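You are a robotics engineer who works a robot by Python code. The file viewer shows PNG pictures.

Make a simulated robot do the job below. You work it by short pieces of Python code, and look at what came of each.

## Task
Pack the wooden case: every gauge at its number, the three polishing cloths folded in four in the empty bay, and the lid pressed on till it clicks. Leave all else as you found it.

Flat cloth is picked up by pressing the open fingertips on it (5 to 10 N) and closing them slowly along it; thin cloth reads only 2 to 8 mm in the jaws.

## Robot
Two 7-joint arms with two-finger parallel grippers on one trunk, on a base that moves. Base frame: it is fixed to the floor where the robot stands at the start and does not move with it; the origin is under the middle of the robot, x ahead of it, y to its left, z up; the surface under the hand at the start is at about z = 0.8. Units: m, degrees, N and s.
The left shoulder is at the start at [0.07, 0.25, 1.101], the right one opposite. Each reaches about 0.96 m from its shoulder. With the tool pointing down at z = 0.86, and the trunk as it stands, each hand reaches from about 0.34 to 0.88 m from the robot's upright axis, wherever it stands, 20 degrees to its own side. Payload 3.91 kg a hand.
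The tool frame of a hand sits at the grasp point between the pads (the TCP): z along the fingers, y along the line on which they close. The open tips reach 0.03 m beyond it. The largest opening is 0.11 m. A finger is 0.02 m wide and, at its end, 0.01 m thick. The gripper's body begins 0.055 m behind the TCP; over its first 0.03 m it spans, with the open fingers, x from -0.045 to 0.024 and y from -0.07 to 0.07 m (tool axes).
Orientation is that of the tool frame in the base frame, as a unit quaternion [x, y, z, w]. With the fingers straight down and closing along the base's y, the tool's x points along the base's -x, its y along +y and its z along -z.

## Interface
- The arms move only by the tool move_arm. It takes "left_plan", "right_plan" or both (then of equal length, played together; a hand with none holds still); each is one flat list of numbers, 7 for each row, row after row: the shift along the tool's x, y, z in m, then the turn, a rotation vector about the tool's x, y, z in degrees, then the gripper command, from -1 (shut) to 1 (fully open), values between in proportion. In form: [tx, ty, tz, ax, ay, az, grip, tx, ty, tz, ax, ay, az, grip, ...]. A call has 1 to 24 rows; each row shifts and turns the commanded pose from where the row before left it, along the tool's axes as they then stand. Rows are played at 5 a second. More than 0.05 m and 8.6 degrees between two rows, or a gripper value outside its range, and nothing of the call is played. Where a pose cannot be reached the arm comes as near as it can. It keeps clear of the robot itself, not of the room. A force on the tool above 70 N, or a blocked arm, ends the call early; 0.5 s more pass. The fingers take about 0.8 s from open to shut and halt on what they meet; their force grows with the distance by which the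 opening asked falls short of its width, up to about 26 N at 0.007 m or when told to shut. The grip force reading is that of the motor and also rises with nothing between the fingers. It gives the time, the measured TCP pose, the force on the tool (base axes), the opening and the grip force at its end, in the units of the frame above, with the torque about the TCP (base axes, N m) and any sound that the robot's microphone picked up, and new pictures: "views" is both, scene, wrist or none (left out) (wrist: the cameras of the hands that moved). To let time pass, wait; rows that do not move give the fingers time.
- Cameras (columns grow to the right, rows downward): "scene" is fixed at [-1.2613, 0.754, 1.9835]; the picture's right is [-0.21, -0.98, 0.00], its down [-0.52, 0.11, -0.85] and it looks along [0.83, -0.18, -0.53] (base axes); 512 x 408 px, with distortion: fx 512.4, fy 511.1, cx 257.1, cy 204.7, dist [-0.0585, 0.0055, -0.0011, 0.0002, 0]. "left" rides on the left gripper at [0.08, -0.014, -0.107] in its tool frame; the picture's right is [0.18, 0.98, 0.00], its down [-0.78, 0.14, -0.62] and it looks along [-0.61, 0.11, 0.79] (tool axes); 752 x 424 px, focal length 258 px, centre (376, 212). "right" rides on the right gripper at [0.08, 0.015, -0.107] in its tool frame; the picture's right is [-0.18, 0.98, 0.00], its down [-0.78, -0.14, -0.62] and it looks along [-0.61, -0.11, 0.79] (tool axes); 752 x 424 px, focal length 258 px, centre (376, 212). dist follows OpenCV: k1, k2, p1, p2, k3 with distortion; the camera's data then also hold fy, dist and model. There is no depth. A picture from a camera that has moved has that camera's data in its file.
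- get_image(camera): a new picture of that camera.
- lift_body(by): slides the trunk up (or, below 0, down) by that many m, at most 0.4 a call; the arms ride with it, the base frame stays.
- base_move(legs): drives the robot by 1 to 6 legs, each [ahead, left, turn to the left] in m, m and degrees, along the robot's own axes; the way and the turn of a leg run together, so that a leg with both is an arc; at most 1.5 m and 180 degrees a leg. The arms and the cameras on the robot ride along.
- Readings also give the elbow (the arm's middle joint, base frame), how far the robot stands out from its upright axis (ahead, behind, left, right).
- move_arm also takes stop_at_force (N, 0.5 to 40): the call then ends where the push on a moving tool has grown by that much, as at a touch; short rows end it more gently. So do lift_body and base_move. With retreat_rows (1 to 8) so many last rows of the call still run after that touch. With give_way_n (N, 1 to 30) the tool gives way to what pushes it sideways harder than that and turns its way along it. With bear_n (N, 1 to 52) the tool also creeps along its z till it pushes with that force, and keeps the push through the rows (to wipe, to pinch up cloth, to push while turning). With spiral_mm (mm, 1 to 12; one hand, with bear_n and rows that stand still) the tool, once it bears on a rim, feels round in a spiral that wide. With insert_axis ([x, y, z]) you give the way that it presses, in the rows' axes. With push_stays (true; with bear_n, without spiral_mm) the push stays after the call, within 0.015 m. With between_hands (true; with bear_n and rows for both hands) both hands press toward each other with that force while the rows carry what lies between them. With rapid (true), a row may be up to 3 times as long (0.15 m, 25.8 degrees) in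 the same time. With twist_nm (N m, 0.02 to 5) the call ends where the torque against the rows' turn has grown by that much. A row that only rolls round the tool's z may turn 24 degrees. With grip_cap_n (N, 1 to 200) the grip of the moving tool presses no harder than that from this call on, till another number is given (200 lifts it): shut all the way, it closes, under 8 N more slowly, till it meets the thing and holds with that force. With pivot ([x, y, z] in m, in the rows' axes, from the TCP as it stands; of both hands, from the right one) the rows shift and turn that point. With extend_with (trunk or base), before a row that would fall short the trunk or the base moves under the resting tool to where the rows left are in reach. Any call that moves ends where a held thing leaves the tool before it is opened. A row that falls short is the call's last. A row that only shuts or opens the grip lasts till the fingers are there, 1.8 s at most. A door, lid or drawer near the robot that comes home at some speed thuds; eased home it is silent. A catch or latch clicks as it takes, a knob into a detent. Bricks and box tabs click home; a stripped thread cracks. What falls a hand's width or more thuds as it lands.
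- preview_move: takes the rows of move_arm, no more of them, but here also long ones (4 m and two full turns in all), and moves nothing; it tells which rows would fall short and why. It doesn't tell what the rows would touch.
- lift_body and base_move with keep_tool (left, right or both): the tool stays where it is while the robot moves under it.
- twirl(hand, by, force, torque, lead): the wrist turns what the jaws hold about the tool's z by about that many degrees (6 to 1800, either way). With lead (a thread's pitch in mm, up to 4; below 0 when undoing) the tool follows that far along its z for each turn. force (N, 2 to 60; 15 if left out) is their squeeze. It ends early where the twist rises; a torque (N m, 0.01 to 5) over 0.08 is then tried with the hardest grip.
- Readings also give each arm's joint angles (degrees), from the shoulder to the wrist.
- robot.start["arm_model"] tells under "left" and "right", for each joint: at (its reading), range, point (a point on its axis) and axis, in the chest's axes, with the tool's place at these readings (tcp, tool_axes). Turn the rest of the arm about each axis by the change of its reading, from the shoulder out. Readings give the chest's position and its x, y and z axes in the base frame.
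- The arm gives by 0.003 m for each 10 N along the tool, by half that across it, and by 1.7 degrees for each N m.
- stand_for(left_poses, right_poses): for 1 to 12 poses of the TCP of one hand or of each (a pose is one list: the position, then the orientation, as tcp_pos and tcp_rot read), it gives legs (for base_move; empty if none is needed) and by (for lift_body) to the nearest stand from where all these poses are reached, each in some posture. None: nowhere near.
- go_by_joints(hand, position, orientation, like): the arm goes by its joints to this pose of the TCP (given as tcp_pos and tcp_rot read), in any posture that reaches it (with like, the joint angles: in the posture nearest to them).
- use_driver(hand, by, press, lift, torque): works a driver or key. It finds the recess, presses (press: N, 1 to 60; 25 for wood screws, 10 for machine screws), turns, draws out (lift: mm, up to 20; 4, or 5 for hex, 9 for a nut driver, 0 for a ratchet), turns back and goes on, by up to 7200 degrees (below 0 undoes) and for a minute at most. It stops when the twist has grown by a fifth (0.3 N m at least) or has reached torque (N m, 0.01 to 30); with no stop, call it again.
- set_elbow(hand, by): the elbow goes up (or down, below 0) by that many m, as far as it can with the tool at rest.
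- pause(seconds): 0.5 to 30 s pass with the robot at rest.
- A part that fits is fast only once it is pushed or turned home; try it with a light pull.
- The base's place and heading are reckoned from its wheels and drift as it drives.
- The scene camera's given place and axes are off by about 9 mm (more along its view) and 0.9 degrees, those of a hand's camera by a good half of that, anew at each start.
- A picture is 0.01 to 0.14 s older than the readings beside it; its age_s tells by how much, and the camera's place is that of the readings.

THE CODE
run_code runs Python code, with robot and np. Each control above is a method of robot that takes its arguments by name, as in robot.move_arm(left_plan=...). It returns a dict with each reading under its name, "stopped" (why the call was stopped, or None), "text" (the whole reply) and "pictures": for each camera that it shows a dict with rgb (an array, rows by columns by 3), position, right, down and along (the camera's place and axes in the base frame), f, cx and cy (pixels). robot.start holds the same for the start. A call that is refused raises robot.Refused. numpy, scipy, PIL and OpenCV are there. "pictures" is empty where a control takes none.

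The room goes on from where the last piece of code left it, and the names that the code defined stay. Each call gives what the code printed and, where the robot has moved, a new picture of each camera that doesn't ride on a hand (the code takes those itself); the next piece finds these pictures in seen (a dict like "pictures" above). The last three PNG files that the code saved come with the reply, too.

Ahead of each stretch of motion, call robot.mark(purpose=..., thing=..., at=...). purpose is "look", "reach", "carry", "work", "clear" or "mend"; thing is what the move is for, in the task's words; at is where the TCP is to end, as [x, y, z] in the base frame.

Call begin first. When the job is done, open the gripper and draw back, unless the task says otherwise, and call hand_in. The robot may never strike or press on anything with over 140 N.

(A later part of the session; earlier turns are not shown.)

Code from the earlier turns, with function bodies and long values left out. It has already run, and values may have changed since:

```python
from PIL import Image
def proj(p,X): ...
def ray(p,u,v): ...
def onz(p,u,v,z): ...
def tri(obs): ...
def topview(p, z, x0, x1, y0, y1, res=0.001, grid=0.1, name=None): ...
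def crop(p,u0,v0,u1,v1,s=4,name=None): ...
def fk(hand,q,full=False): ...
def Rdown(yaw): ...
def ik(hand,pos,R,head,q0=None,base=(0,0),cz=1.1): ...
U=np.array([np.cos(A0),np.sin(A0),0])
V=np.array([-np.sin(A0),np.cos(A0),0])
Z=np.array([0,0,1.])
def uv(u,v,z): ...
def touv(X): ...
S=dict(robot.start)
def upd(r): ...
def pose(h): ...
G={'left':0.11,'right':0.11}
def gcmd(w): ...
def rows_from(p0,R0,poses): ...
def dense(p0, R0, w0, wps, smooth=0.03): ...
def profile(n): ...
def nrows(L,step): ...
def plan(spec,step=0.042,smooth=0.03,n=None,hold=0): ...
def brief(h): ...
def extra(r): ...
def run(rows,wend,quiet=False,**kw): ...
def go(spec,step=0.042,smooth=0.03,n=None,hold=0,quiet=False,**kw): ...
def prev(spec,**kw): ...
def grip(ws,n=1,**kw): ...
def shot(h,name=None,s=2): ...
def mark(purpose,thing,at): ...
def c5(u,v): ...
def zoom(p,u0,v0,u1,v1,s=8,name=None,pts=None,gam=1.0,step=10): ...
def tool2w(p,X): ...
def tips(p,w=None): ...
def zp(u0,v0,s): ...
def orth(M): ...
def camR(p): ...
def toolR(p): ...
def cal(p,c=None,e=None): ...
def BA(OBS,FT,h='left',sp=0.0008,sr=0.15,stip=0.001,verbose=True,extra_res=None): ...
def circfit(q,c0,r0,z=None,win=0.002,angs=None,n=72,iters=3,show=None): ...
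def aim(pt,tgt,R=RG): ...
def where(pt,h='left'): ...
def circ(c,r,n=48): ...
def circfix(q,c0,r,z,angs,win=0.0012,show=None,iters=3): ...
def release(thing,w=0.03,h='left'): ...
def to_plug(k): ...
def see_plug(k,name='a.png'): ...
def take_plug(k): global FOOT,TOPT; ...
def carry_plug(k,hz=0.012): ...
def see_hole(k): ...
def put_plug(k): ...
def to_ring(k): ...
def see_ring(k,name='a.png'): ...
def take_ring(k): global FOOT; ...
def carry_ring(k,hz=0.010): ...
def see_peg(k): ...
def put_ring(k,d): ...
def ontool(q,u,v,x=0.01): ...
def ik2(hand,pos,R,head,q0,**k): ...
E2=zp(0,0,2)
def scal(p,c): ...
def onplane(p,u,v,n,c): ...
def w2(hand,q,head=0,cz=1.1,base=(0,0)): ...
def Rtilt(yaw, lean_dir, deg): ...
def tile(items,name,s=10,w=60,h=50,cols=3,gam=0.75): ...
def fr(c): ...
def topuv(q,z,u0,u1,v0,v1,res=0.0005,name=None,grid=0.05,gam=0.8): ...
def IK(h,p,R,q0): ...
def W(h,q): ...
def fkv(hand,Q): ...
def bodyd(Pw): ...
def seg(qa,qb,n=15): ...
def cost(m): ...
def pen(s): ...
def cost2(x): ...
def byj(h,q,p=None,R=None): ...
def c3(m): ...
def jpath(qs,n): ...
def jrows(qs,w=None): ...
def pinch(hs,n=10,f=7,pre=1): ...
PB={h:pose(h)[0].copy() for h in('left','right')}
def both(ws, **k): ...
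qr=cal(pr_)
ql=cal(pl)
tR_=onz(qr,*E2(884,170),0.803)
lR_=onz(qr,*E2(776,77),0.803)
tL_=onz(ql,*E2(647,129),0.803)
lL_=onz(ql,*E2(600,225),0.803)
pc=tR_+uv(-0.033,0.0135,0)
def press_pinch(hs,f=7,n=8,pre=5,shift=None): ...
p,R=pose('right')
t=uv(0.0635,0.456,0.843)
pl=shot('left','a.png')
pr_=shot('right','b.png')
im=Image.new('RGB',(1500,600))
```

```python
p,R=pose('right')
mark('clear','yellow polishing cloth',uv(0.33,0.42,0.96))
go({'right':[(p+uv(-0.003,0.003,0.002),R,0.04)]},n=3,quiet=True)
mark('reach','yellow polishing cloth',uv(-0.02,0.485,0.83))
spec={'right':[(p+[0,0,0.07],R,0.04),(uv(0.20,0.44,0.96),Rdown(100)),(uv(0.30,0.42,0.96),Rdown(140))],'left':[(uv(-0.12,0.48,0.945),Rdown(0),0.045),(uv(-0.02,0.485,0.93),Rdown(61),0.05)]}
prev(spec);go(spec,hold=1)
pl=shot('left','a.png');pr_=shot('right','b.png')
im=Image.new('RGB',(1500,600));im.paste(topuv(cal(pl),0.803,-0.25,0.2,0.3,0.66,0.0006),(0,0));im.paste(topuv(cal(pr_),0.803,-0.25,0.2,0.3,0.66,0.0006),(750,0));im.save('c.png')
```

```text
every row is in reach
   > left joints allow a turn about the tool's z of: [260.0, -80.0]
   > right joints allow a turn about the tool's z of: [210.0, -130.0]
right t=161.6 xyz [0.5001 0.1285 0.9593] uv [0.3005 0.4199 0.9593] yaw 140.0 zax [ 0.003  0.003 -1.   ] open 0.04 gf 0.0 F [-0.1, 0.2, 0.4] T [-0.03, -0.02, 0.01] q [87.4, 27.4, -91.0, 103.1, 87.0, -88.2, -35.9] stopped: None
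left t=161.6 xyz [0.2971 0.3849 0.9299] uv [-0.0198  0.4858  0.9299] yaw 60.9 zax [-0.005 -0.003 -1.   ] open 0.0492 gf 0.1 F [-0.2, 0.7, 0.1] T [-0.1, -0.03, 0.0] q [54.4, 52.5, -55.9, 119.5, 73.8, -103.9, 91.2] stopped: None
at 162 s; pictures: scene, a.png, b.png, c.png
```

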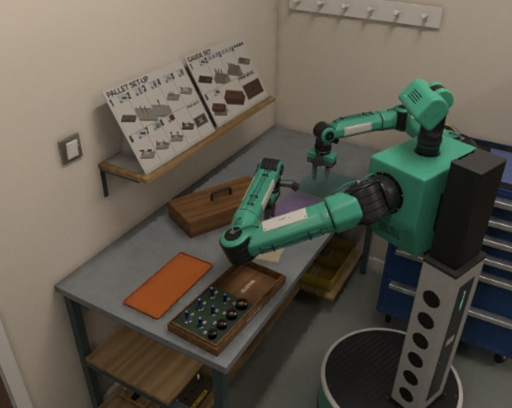

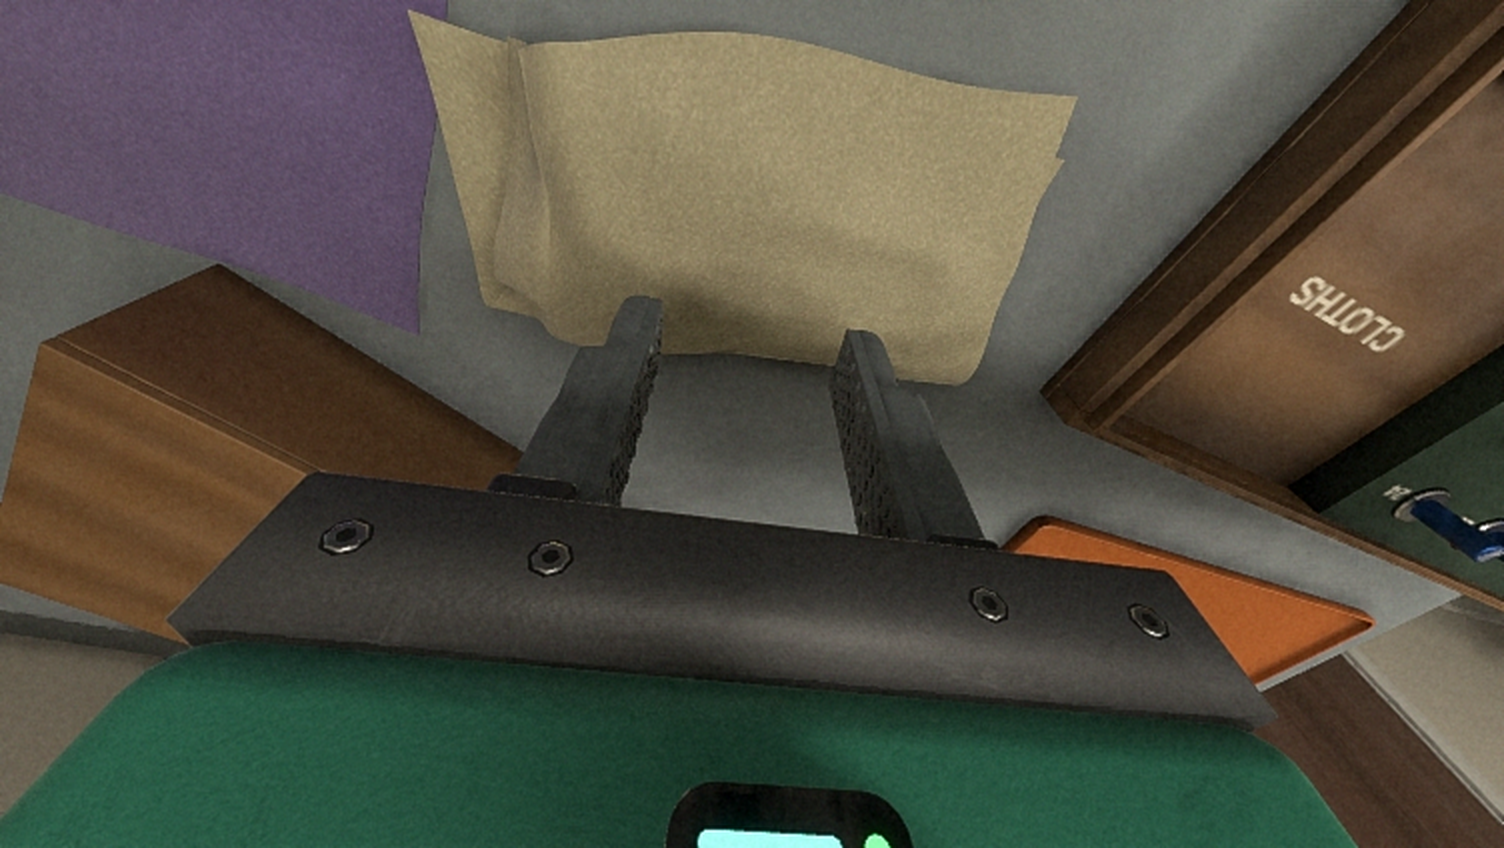

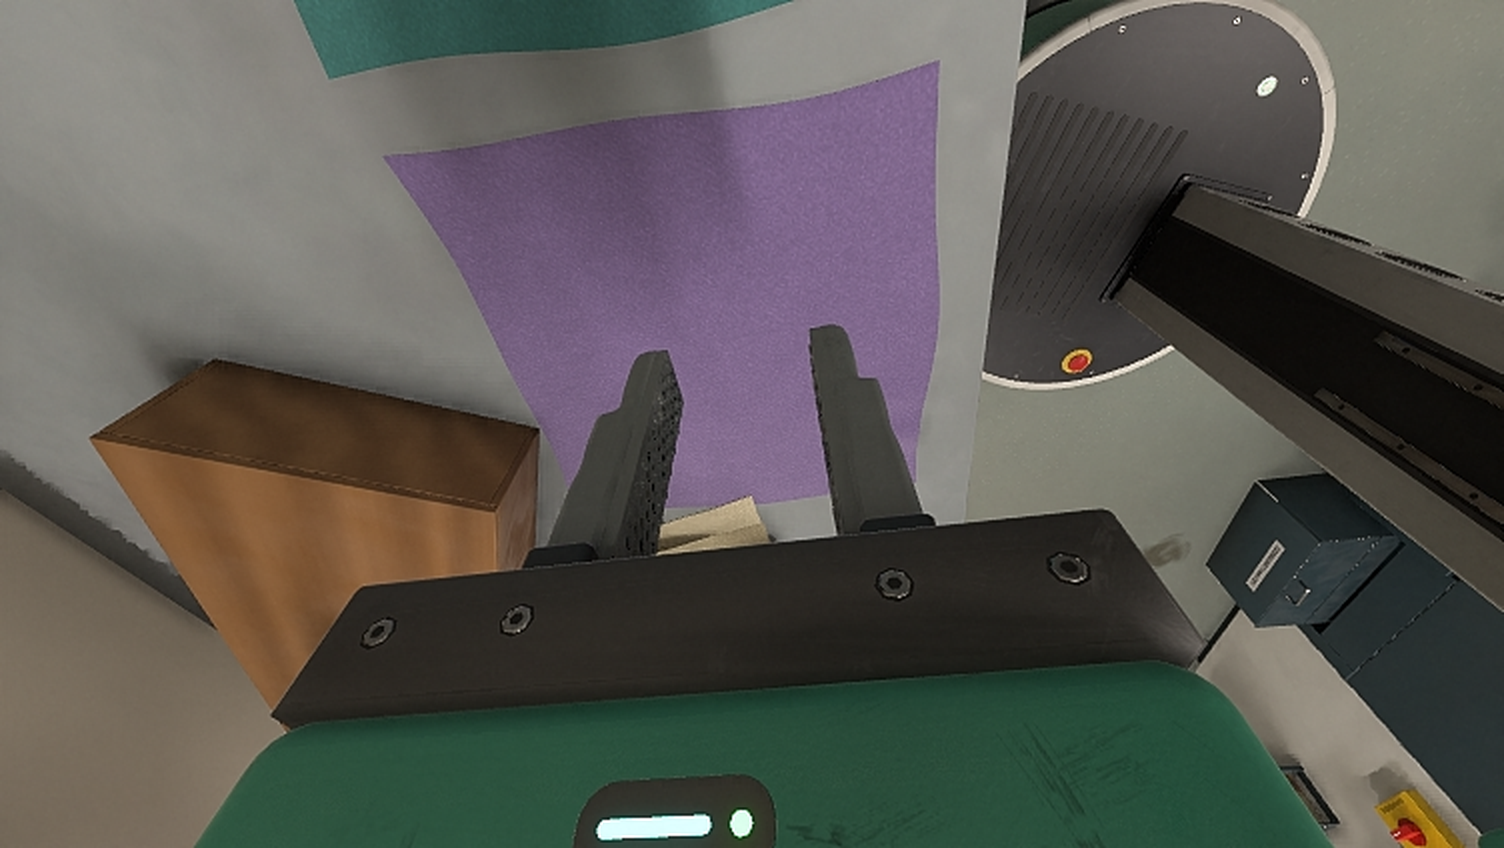

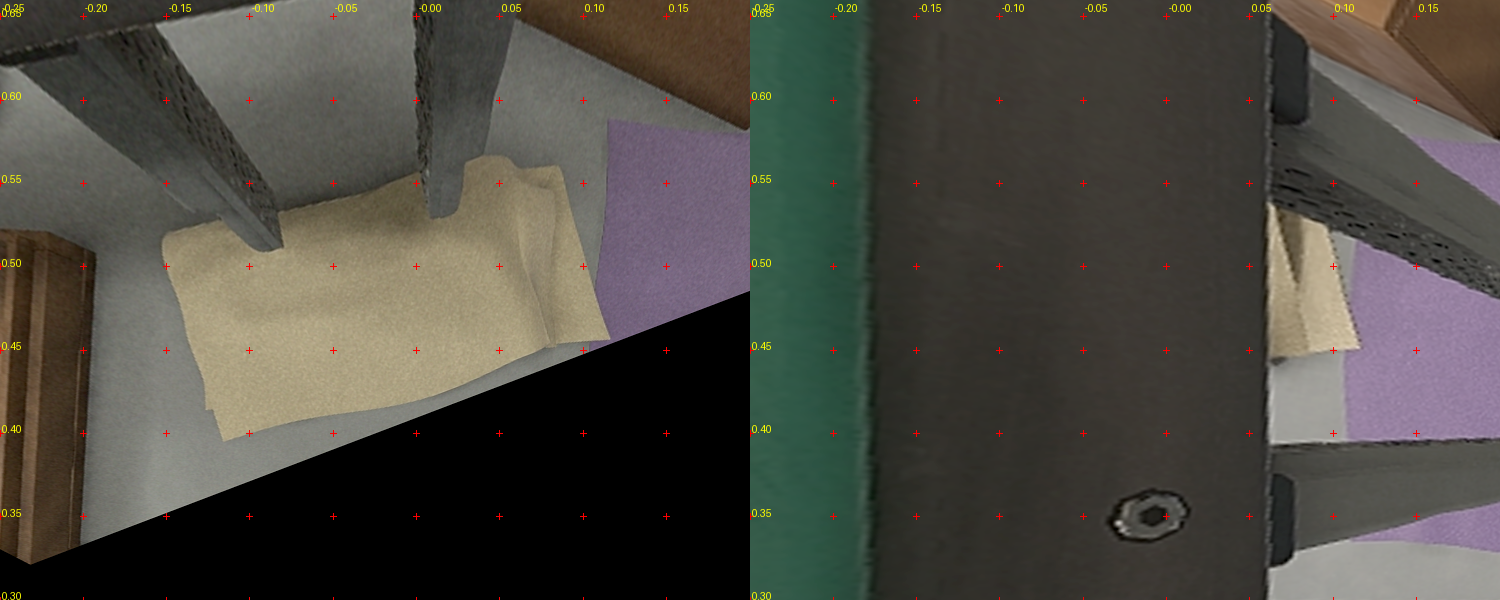

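```python
zoom(pl,190,0,330,190,7,'a.png',gam=0.9);zoom(pr_,310,235,400,285,14,'b.png',gam=0.9)
```

```text
at 162 s; pictures: a.png, b.png
```

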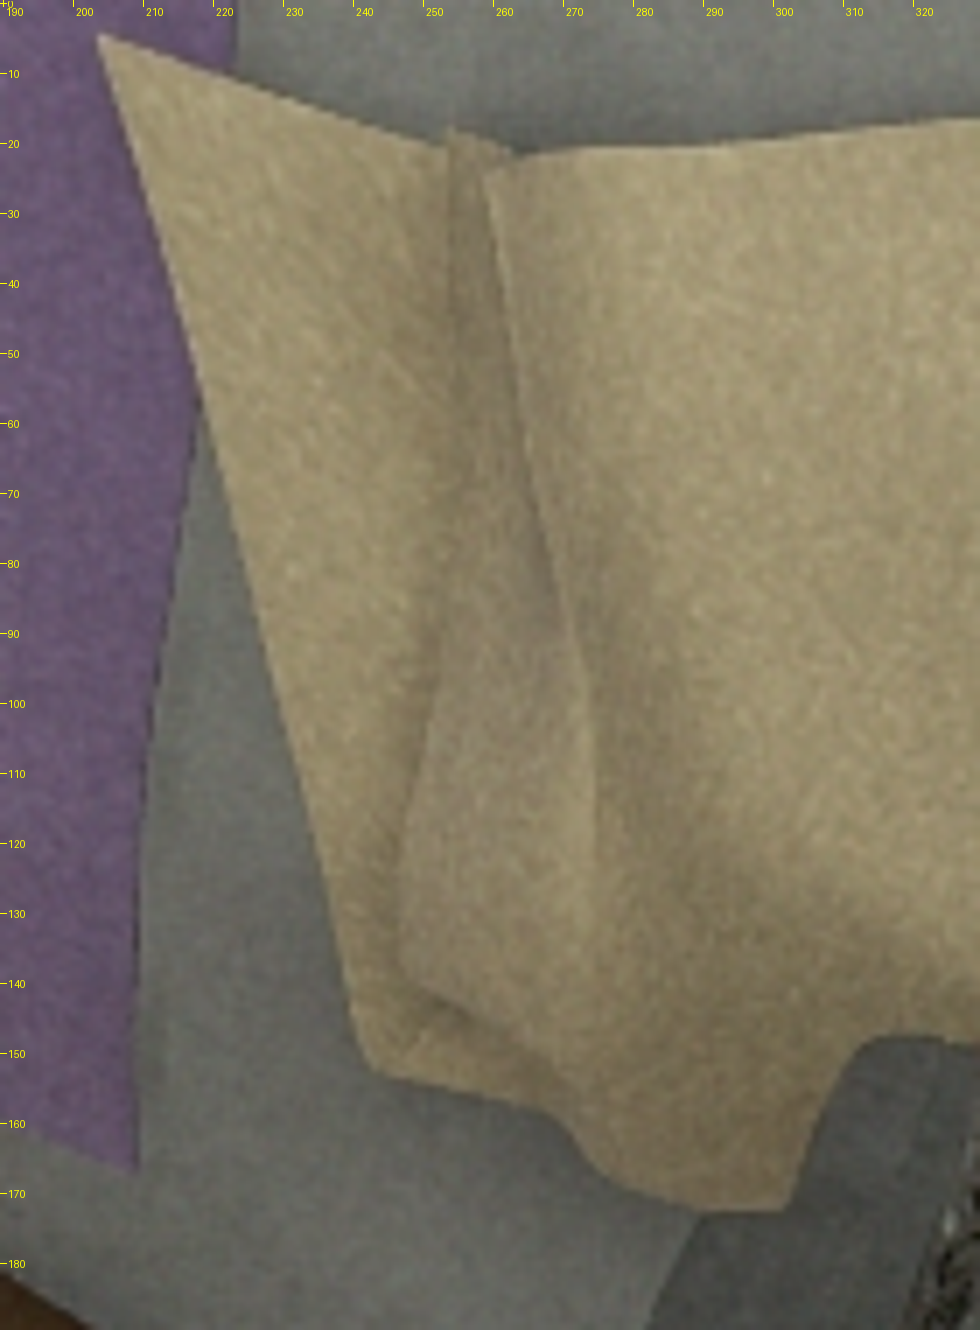

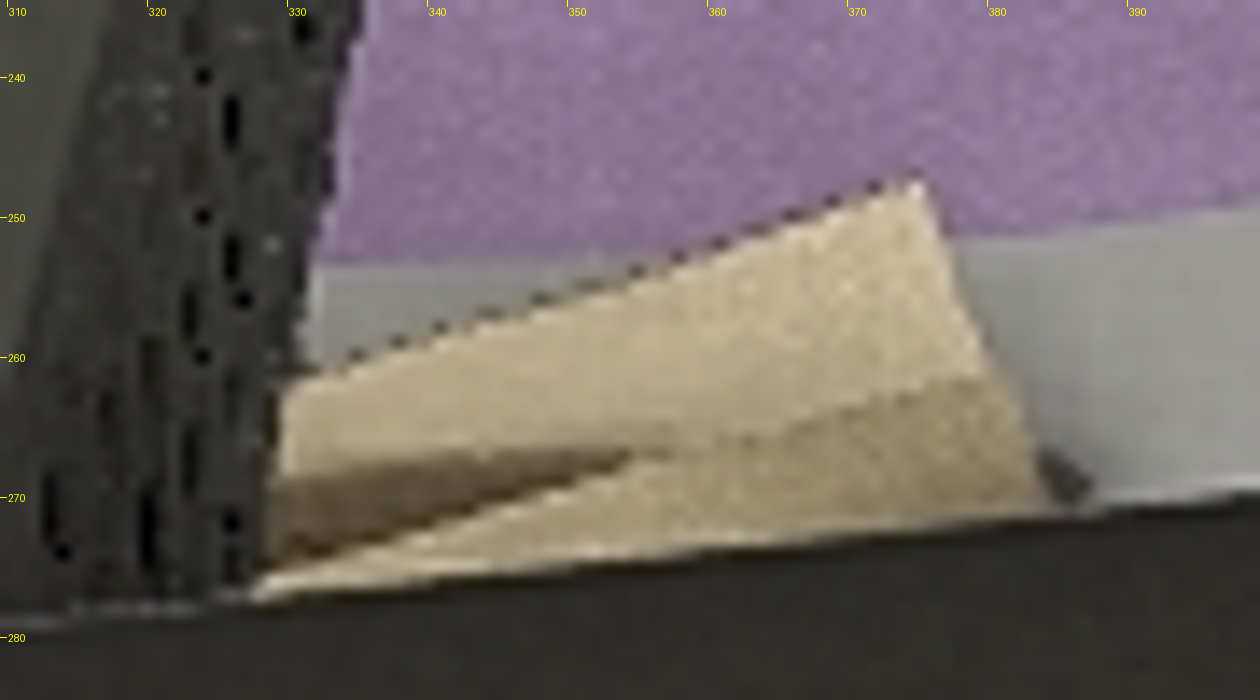

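```python
pc=uv(-0.013,0.482,0.840)
go({'left':[(pc,Rdown(61),0.05)]},step=0.03)
mark('work','yellow polishing cloth',pc-[0,0,0.007])
press_pinch(['left'],f=8,n=9)
pl=shot('left','a.png')
topuv(cal(pl),0.803,-0.25,0.2,0.3,0.66,0.0005,'b.png');
```

```text
> left joints allow a turn about the tool's z of: [270.0, -90.0]
left t=163.1 xyz [0.3    0.3767 0.8404] uv [-0.0123  0.4814  0.8404] yaw 61.3 zax [ 0.001  0.003 -1.   ] open 0.0492 gf 0.0 F [0.0, 0.2, 0.2] T [-0.04, -0.01, 0.0] q [46.7, 51.0, -60.3, 116.2, 63.8, -95.6, 89.8] stopped: None
   > left_mean force: [-0.58, 0.46, 8.22]
   > right_mean force: [-0.13, 0.16, 0.04]
   > left joints allow a turn about the tool's z of: [270.0, -100.0]
left t=167.0 xyz [0.2998 0.3765 0.8323] uv [-0.0123  0.4811  0.8323] yaw 61.2 zax [ 0.008  0.007 -1.   ] open 0.0018 gf 26.5 F [-0.9, 0.3, 7.9] T [-0.06, 0.0, -0.01] q [45.9, 50.9, -60.5, 115.8, 62.8, -94.6, 89.4] stopped: None
at 167 s; pictures: scene, a.png, b.png
```

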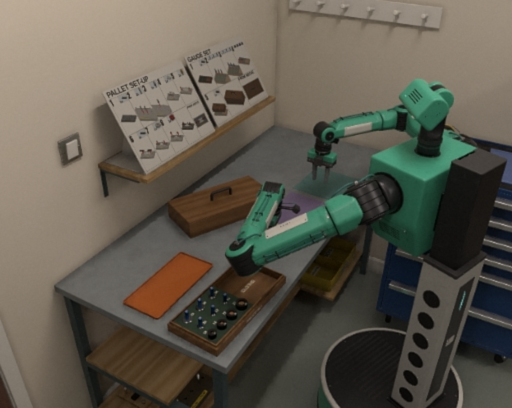

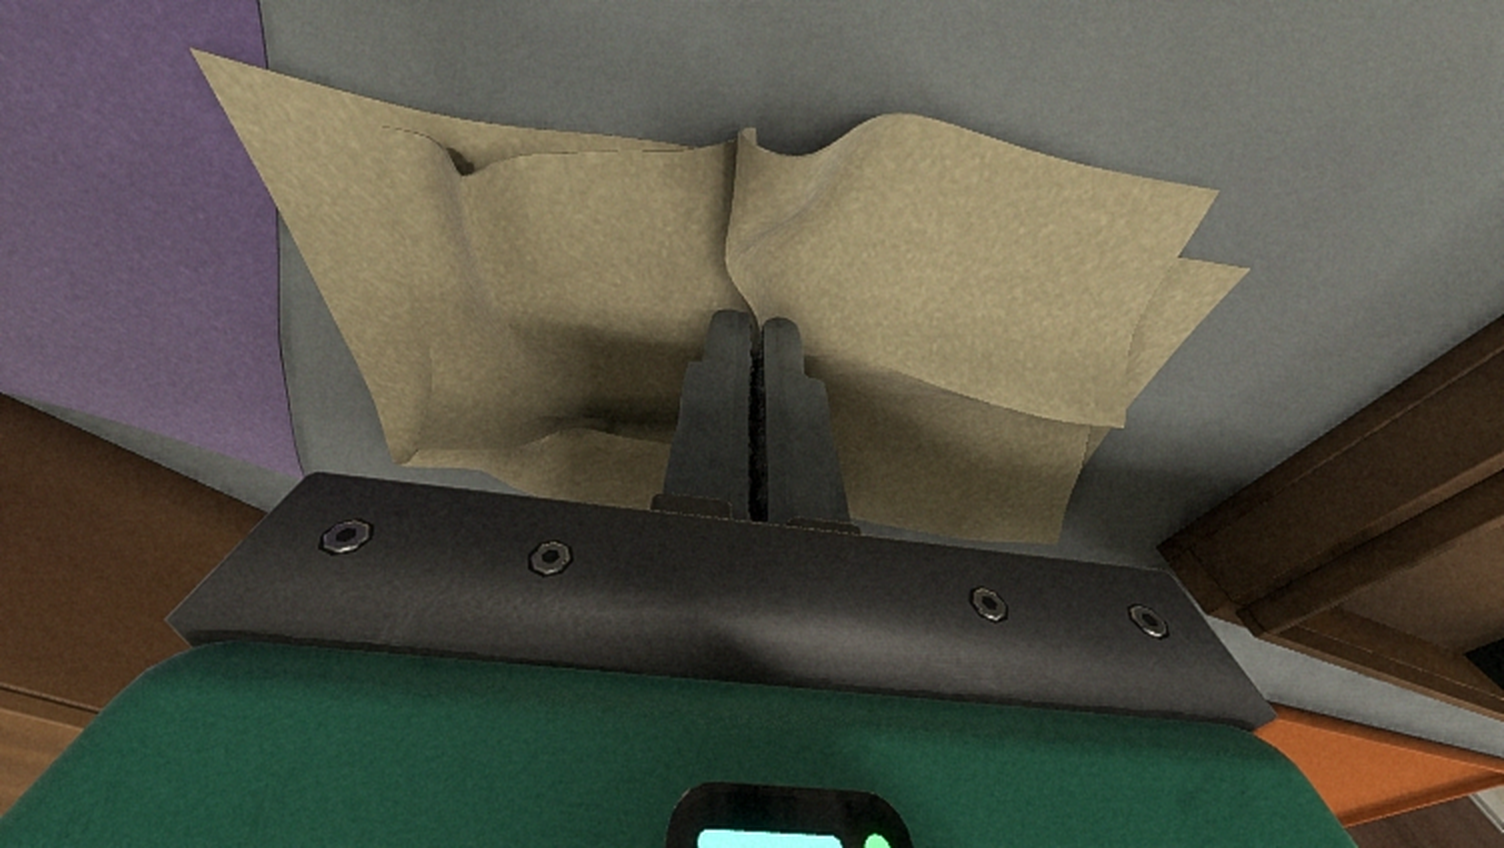

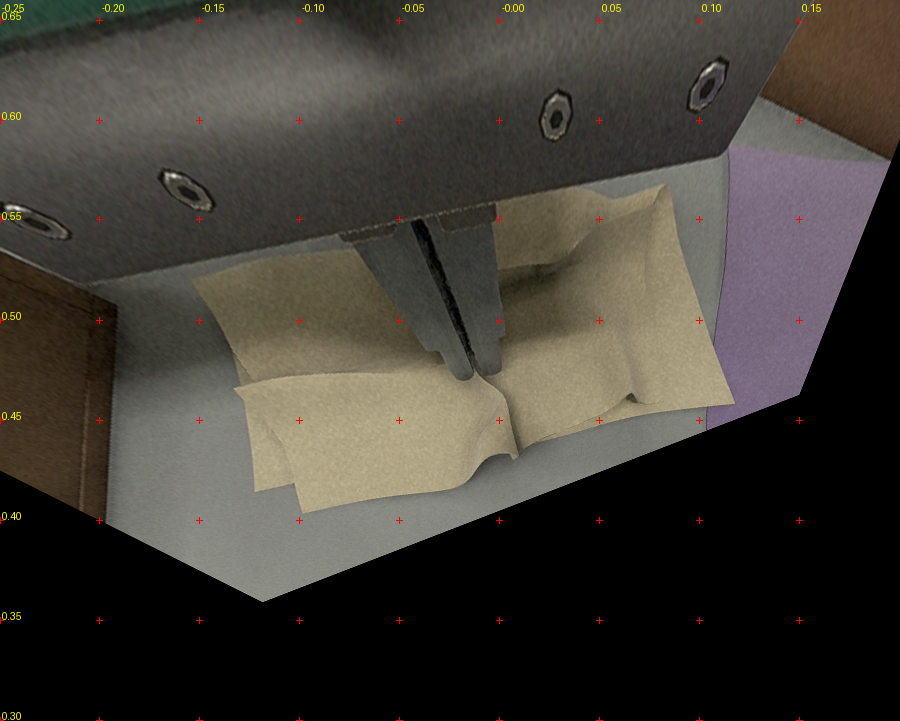

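```python
def press_open(hs,w,f=5,n=7,shift=None):
    rows={}
    for h in hs:
        R=pose(h)[1];sh=np.zeros(3) if shift is None else R.T@shift[h]/n
        rows[h]=np.array([np.r_[sh+[0.0002*(-1)**i,0,0],np.zeros(3),gcmd(x)] for i,x in enumerate(np.linspace(0.004,w,n+1)[1:])])
    return run(rows,{h:w for h in hs},bear_n=f)
mark('mend','yellow polishing cloth',pose('left')[0])
press_open(['left'],0.05)
pl=shot('left','a.png')
topuv(cal(pl),0.803,-0.25,0.2,0.3,0.66,0.0005,'b.png');
```

```text
> left joints allow a turn about the tool's z of: [270.0, -100.0]
left t=174.6 xyz [0.3001 0.3763 0.8322] uv [-0.012   0.4812  0.8322] yaw 61.2 zax [ 0.005  0.003 -1.   ] open 0.0492 gf 0.0 F [1.3, -0.2, 5.2] T [-0.04, 0.04, 0.0] q [45.9, 50.9, -60.5, 115.8, 62.9, -94.6, 89.4] stopped: None
at 175 s; pictures: scene, a.png, b.png
```

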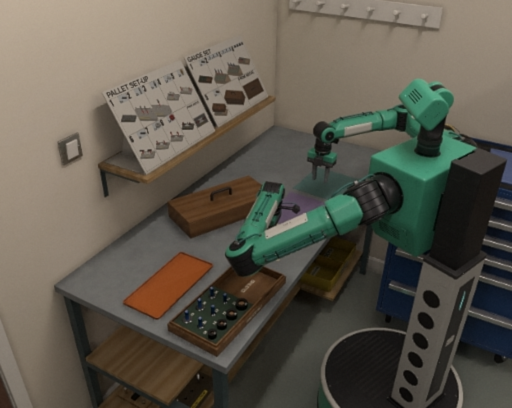

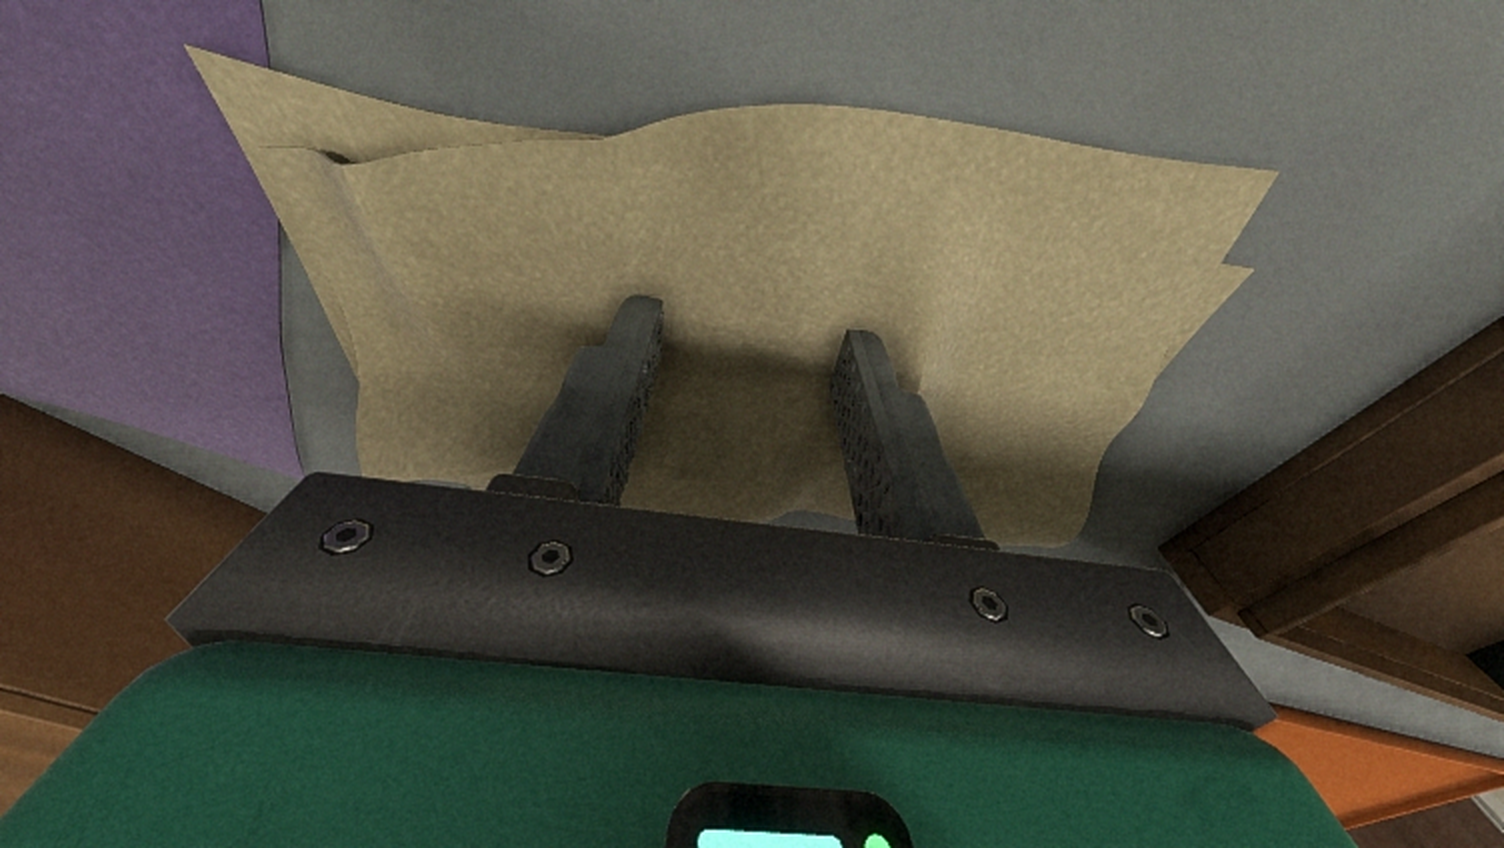

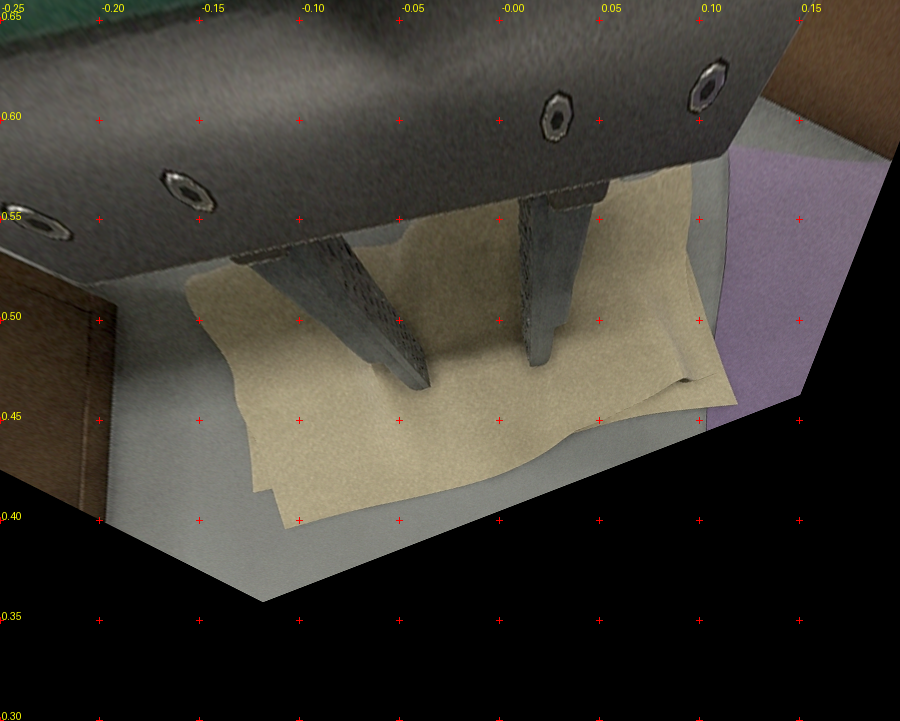

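```python
p,R=pose('left');t=uv(-0.118,0.465,0.875)
mark('reach','yellow polishing cloth',t-[0,0,0.043])
go({'left':[(p+[0,0,0.045],R),(t,Rdown(64),0.046)]},step=0.035,smooth=0.02,hold=1)
pl=shot('left','a.png')
topuv(cal(pl),0.803,-0.22,0.14,0.36,0.60,0.0003,'b.png',grid=0.02);
```

```text
> left joints allow a turn about the tool's z of: [260.0, -90.0]
left t=176.5 xyz [0.2081 0.4326 0.8729] uv [-0.1187  0.4652  0.8729] yaw 64.0 zax [ 0.001 -0.006 -1.   ] open 0.0468 gf 0.0 F [0.3, 0.3, 0.3] T [-0.05, 0.04, 0.0] q [41.3, 69.1, -53.8, 124.9, 71.4, -90.2, 86.0] stopped: None
at 177 s; pictures: scene, a.png, b.png
```

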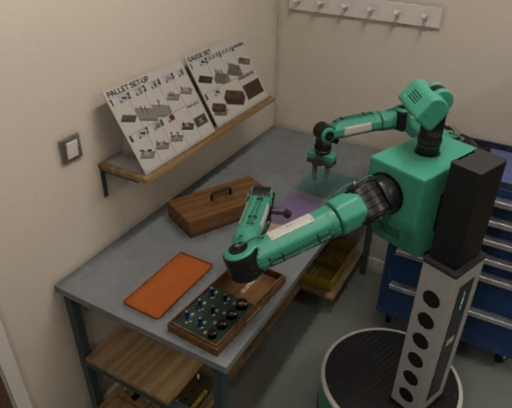

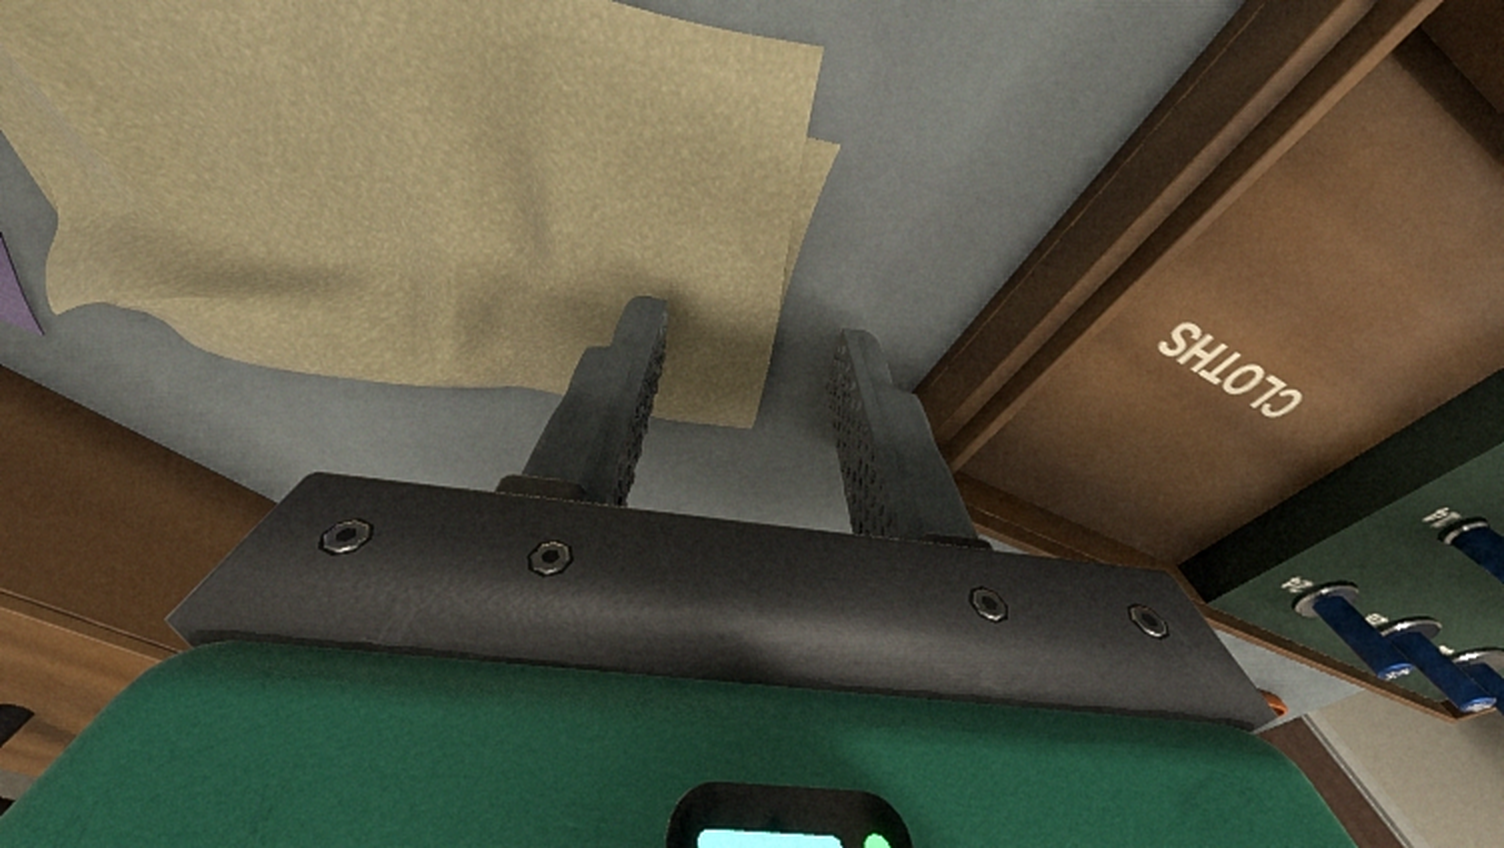

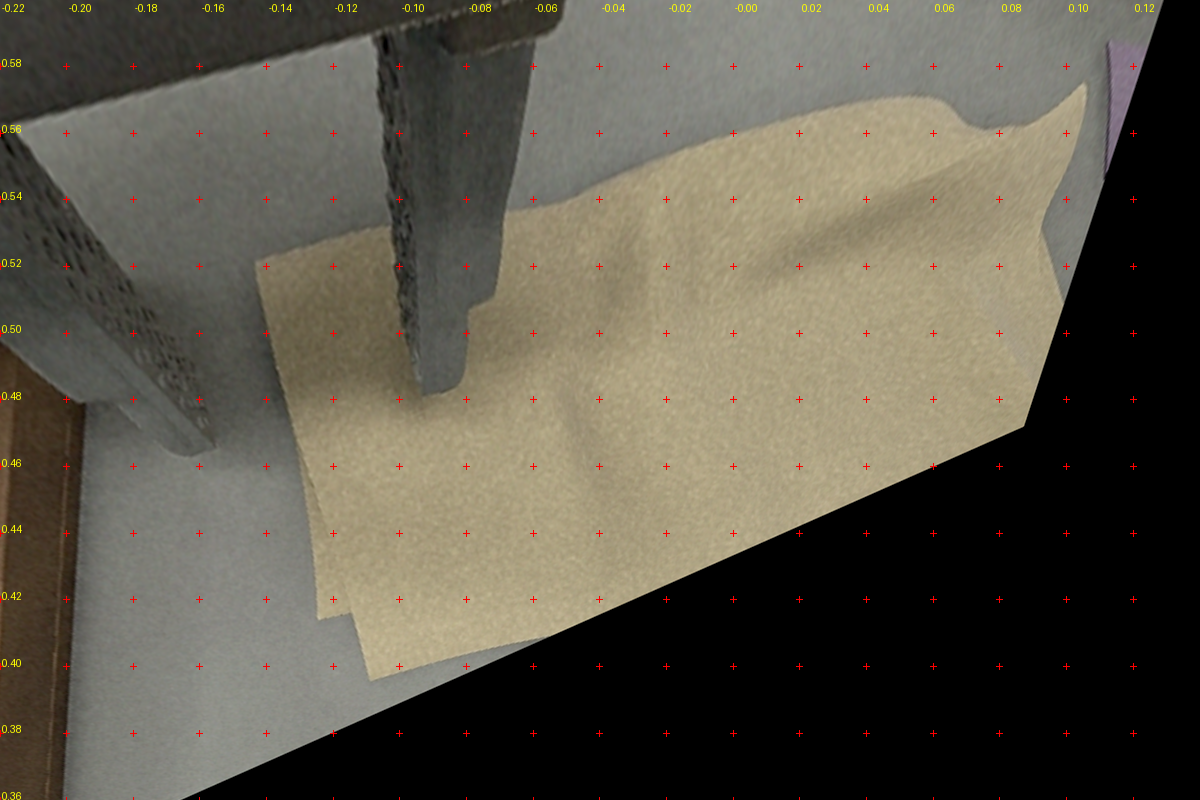

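```python
dd=np.cos(np.radians(11))*U+np.sin(np.radians(11))*V
pc=uv(-0.1104,0.4644,0.838)
go({'left':[(pc,Rdown(61),0.046)]},step=0.02)
mark('work','yellow polishing cloth',pc+0.022*dd-[0,0,0.006])
press_pinch(['left'],f=8,n=10,shift={'left':0.021*dd})
pl=shot('left','a.png')
zoom(pl,300,60,460,220,7,'b.png',gam=0.8);
```

```text
> left joints allow a turn about the tool's z of: [260.0, -90.0]
left t=177.4 xyz [0.2135 0.4274 0.838 ] uv [-0.1112  0.4646  0.838 ] yaw 60.8 zax [-0.     0.004 -1.   ] open 0.0468 gf 0.1 F [-0.1, 0.6, 0.3] T [-0.1, -0.01, 0.0] q [39.0, 66.6, -56.1, 123.0, 66.5, -88.0, 83.4] stopped: None
   > left_mean force: [-2.95, 1.89, 8.22]
   > right_mean force: [-0.28, 0.34, -0.01]
   > left joints allow a turn about the tool's z of: [260.0, -90.0]
left t=180.9 xyz [0.2317 0.4173 0.8323] uv [-0.0907  0.4686  0.8323] yaw 60.8 zax [-0.007  0.005 -1.   ] open 0.007 gf 12.6 F [-2.9, 1.9, 8.0] T [-0.05, 0.02, 0.01] q [39.9, 62.7, -56.8, 121.1, 65.4, -90.1, 84.4] stopped: None
at 181 s; pictures: scene, a.png, b.png
```

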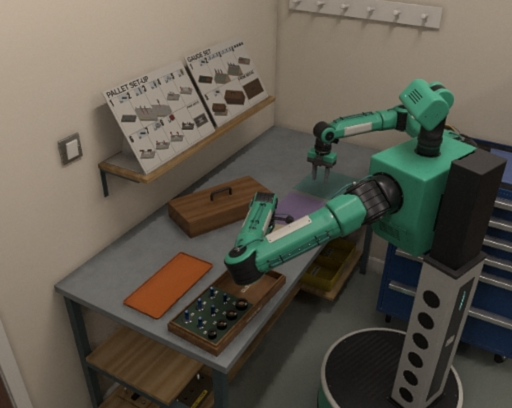

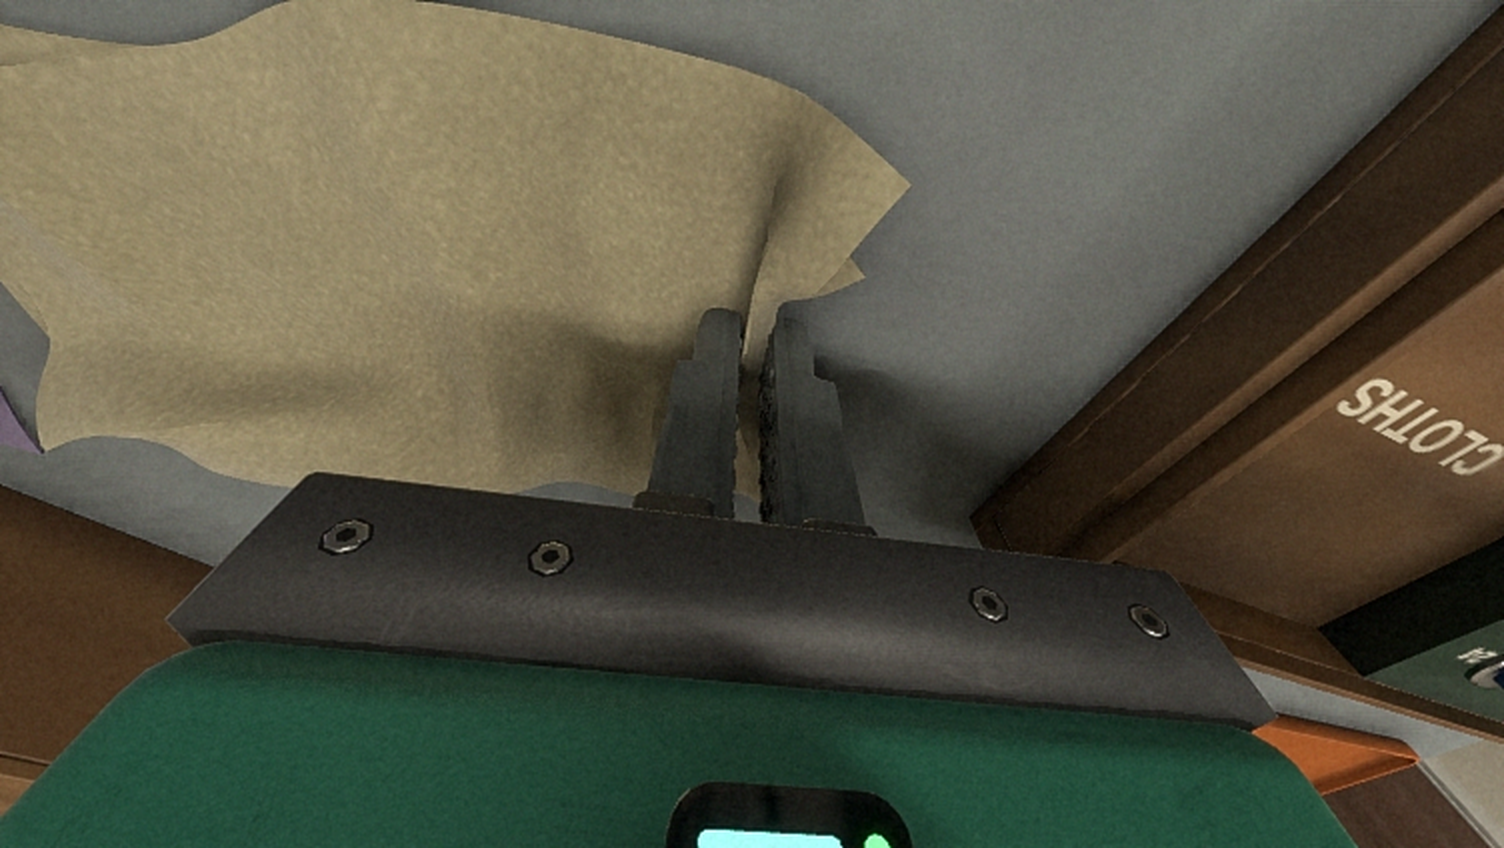

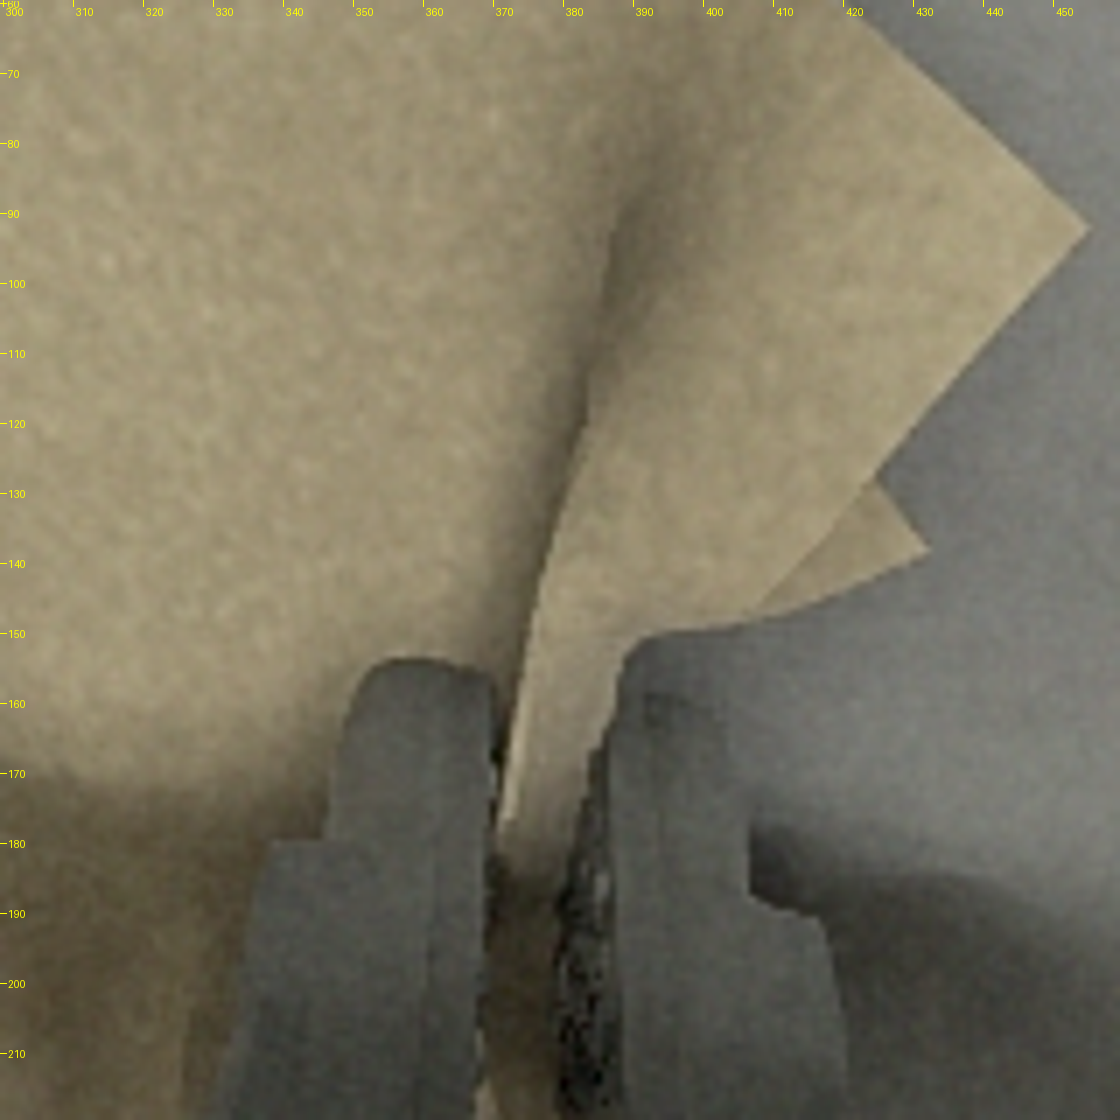

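```python
CA=np.radians(-3.4);cu=np.cos(CA)*U+np.sin(CA)*V;cv=-np.sin(CA)*U+np.cos(CA)*V
BC=uv(-0.294,0.421,0.807)
def bay(s,t,h): return BC+s*cu+t*cv+(h+0.03)*Z   # TCP for fingertips h over the bay's floor
RB=Rdown(46.6)
p,R=pose('left')
mark('carry','yellow polishing cloth',bay(-0.02,0,0.03))
go({'left':[(p+uv(0.003,0,0.03),R)]},n=4,quiet=True);print(S['left_opening'],S['left_grip_force'])
pl=shot('left','b.png')
assert S['left_opening']>0.0025
spec={'left':[(p+uv(0.02,0,0.12),R),(p+uv(0.0,-0.01,0.25),Rdown(54)),(bay(0.08,0,0.255),RB),(bay(-0.06,0,0.245),RB)]};prev(spec,step=0.03)
go(spec,step=0.03,hold=2);print(touv(S['left_elbow']))
pl=shot('left','a.png');zoom(shot('scene'),180,160,340,340,6,'c.png');
```

```text
0.0044 5.7
every row is in reach
   > left_mean force: [-0.14, 0.4, 0.05]
   > right_mean force: [0.1, 0.04, 0.0]
   > left joints allow a turn about the tool's z of: [200.0, -140.0]
left t=186.4 xyz [-0.0002  0.5514  1.0812] uv [-0.3546  0.4223  1.0812] yaw 47.1 zax [ 0.002  0.001 -1.   ] open 0.0044 gf 5.0 F [0.1, 0.3, -0.2] T [-0.06, 0.02, 0.0] q [67.7, 112.7, -58.0, 125.2, 103.3, -94.0, 34.2] stopped: None
[-0.5608  0.1128  1.241 ]
at 187 s; pictures: scene, b.png, a.png, c.png
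```

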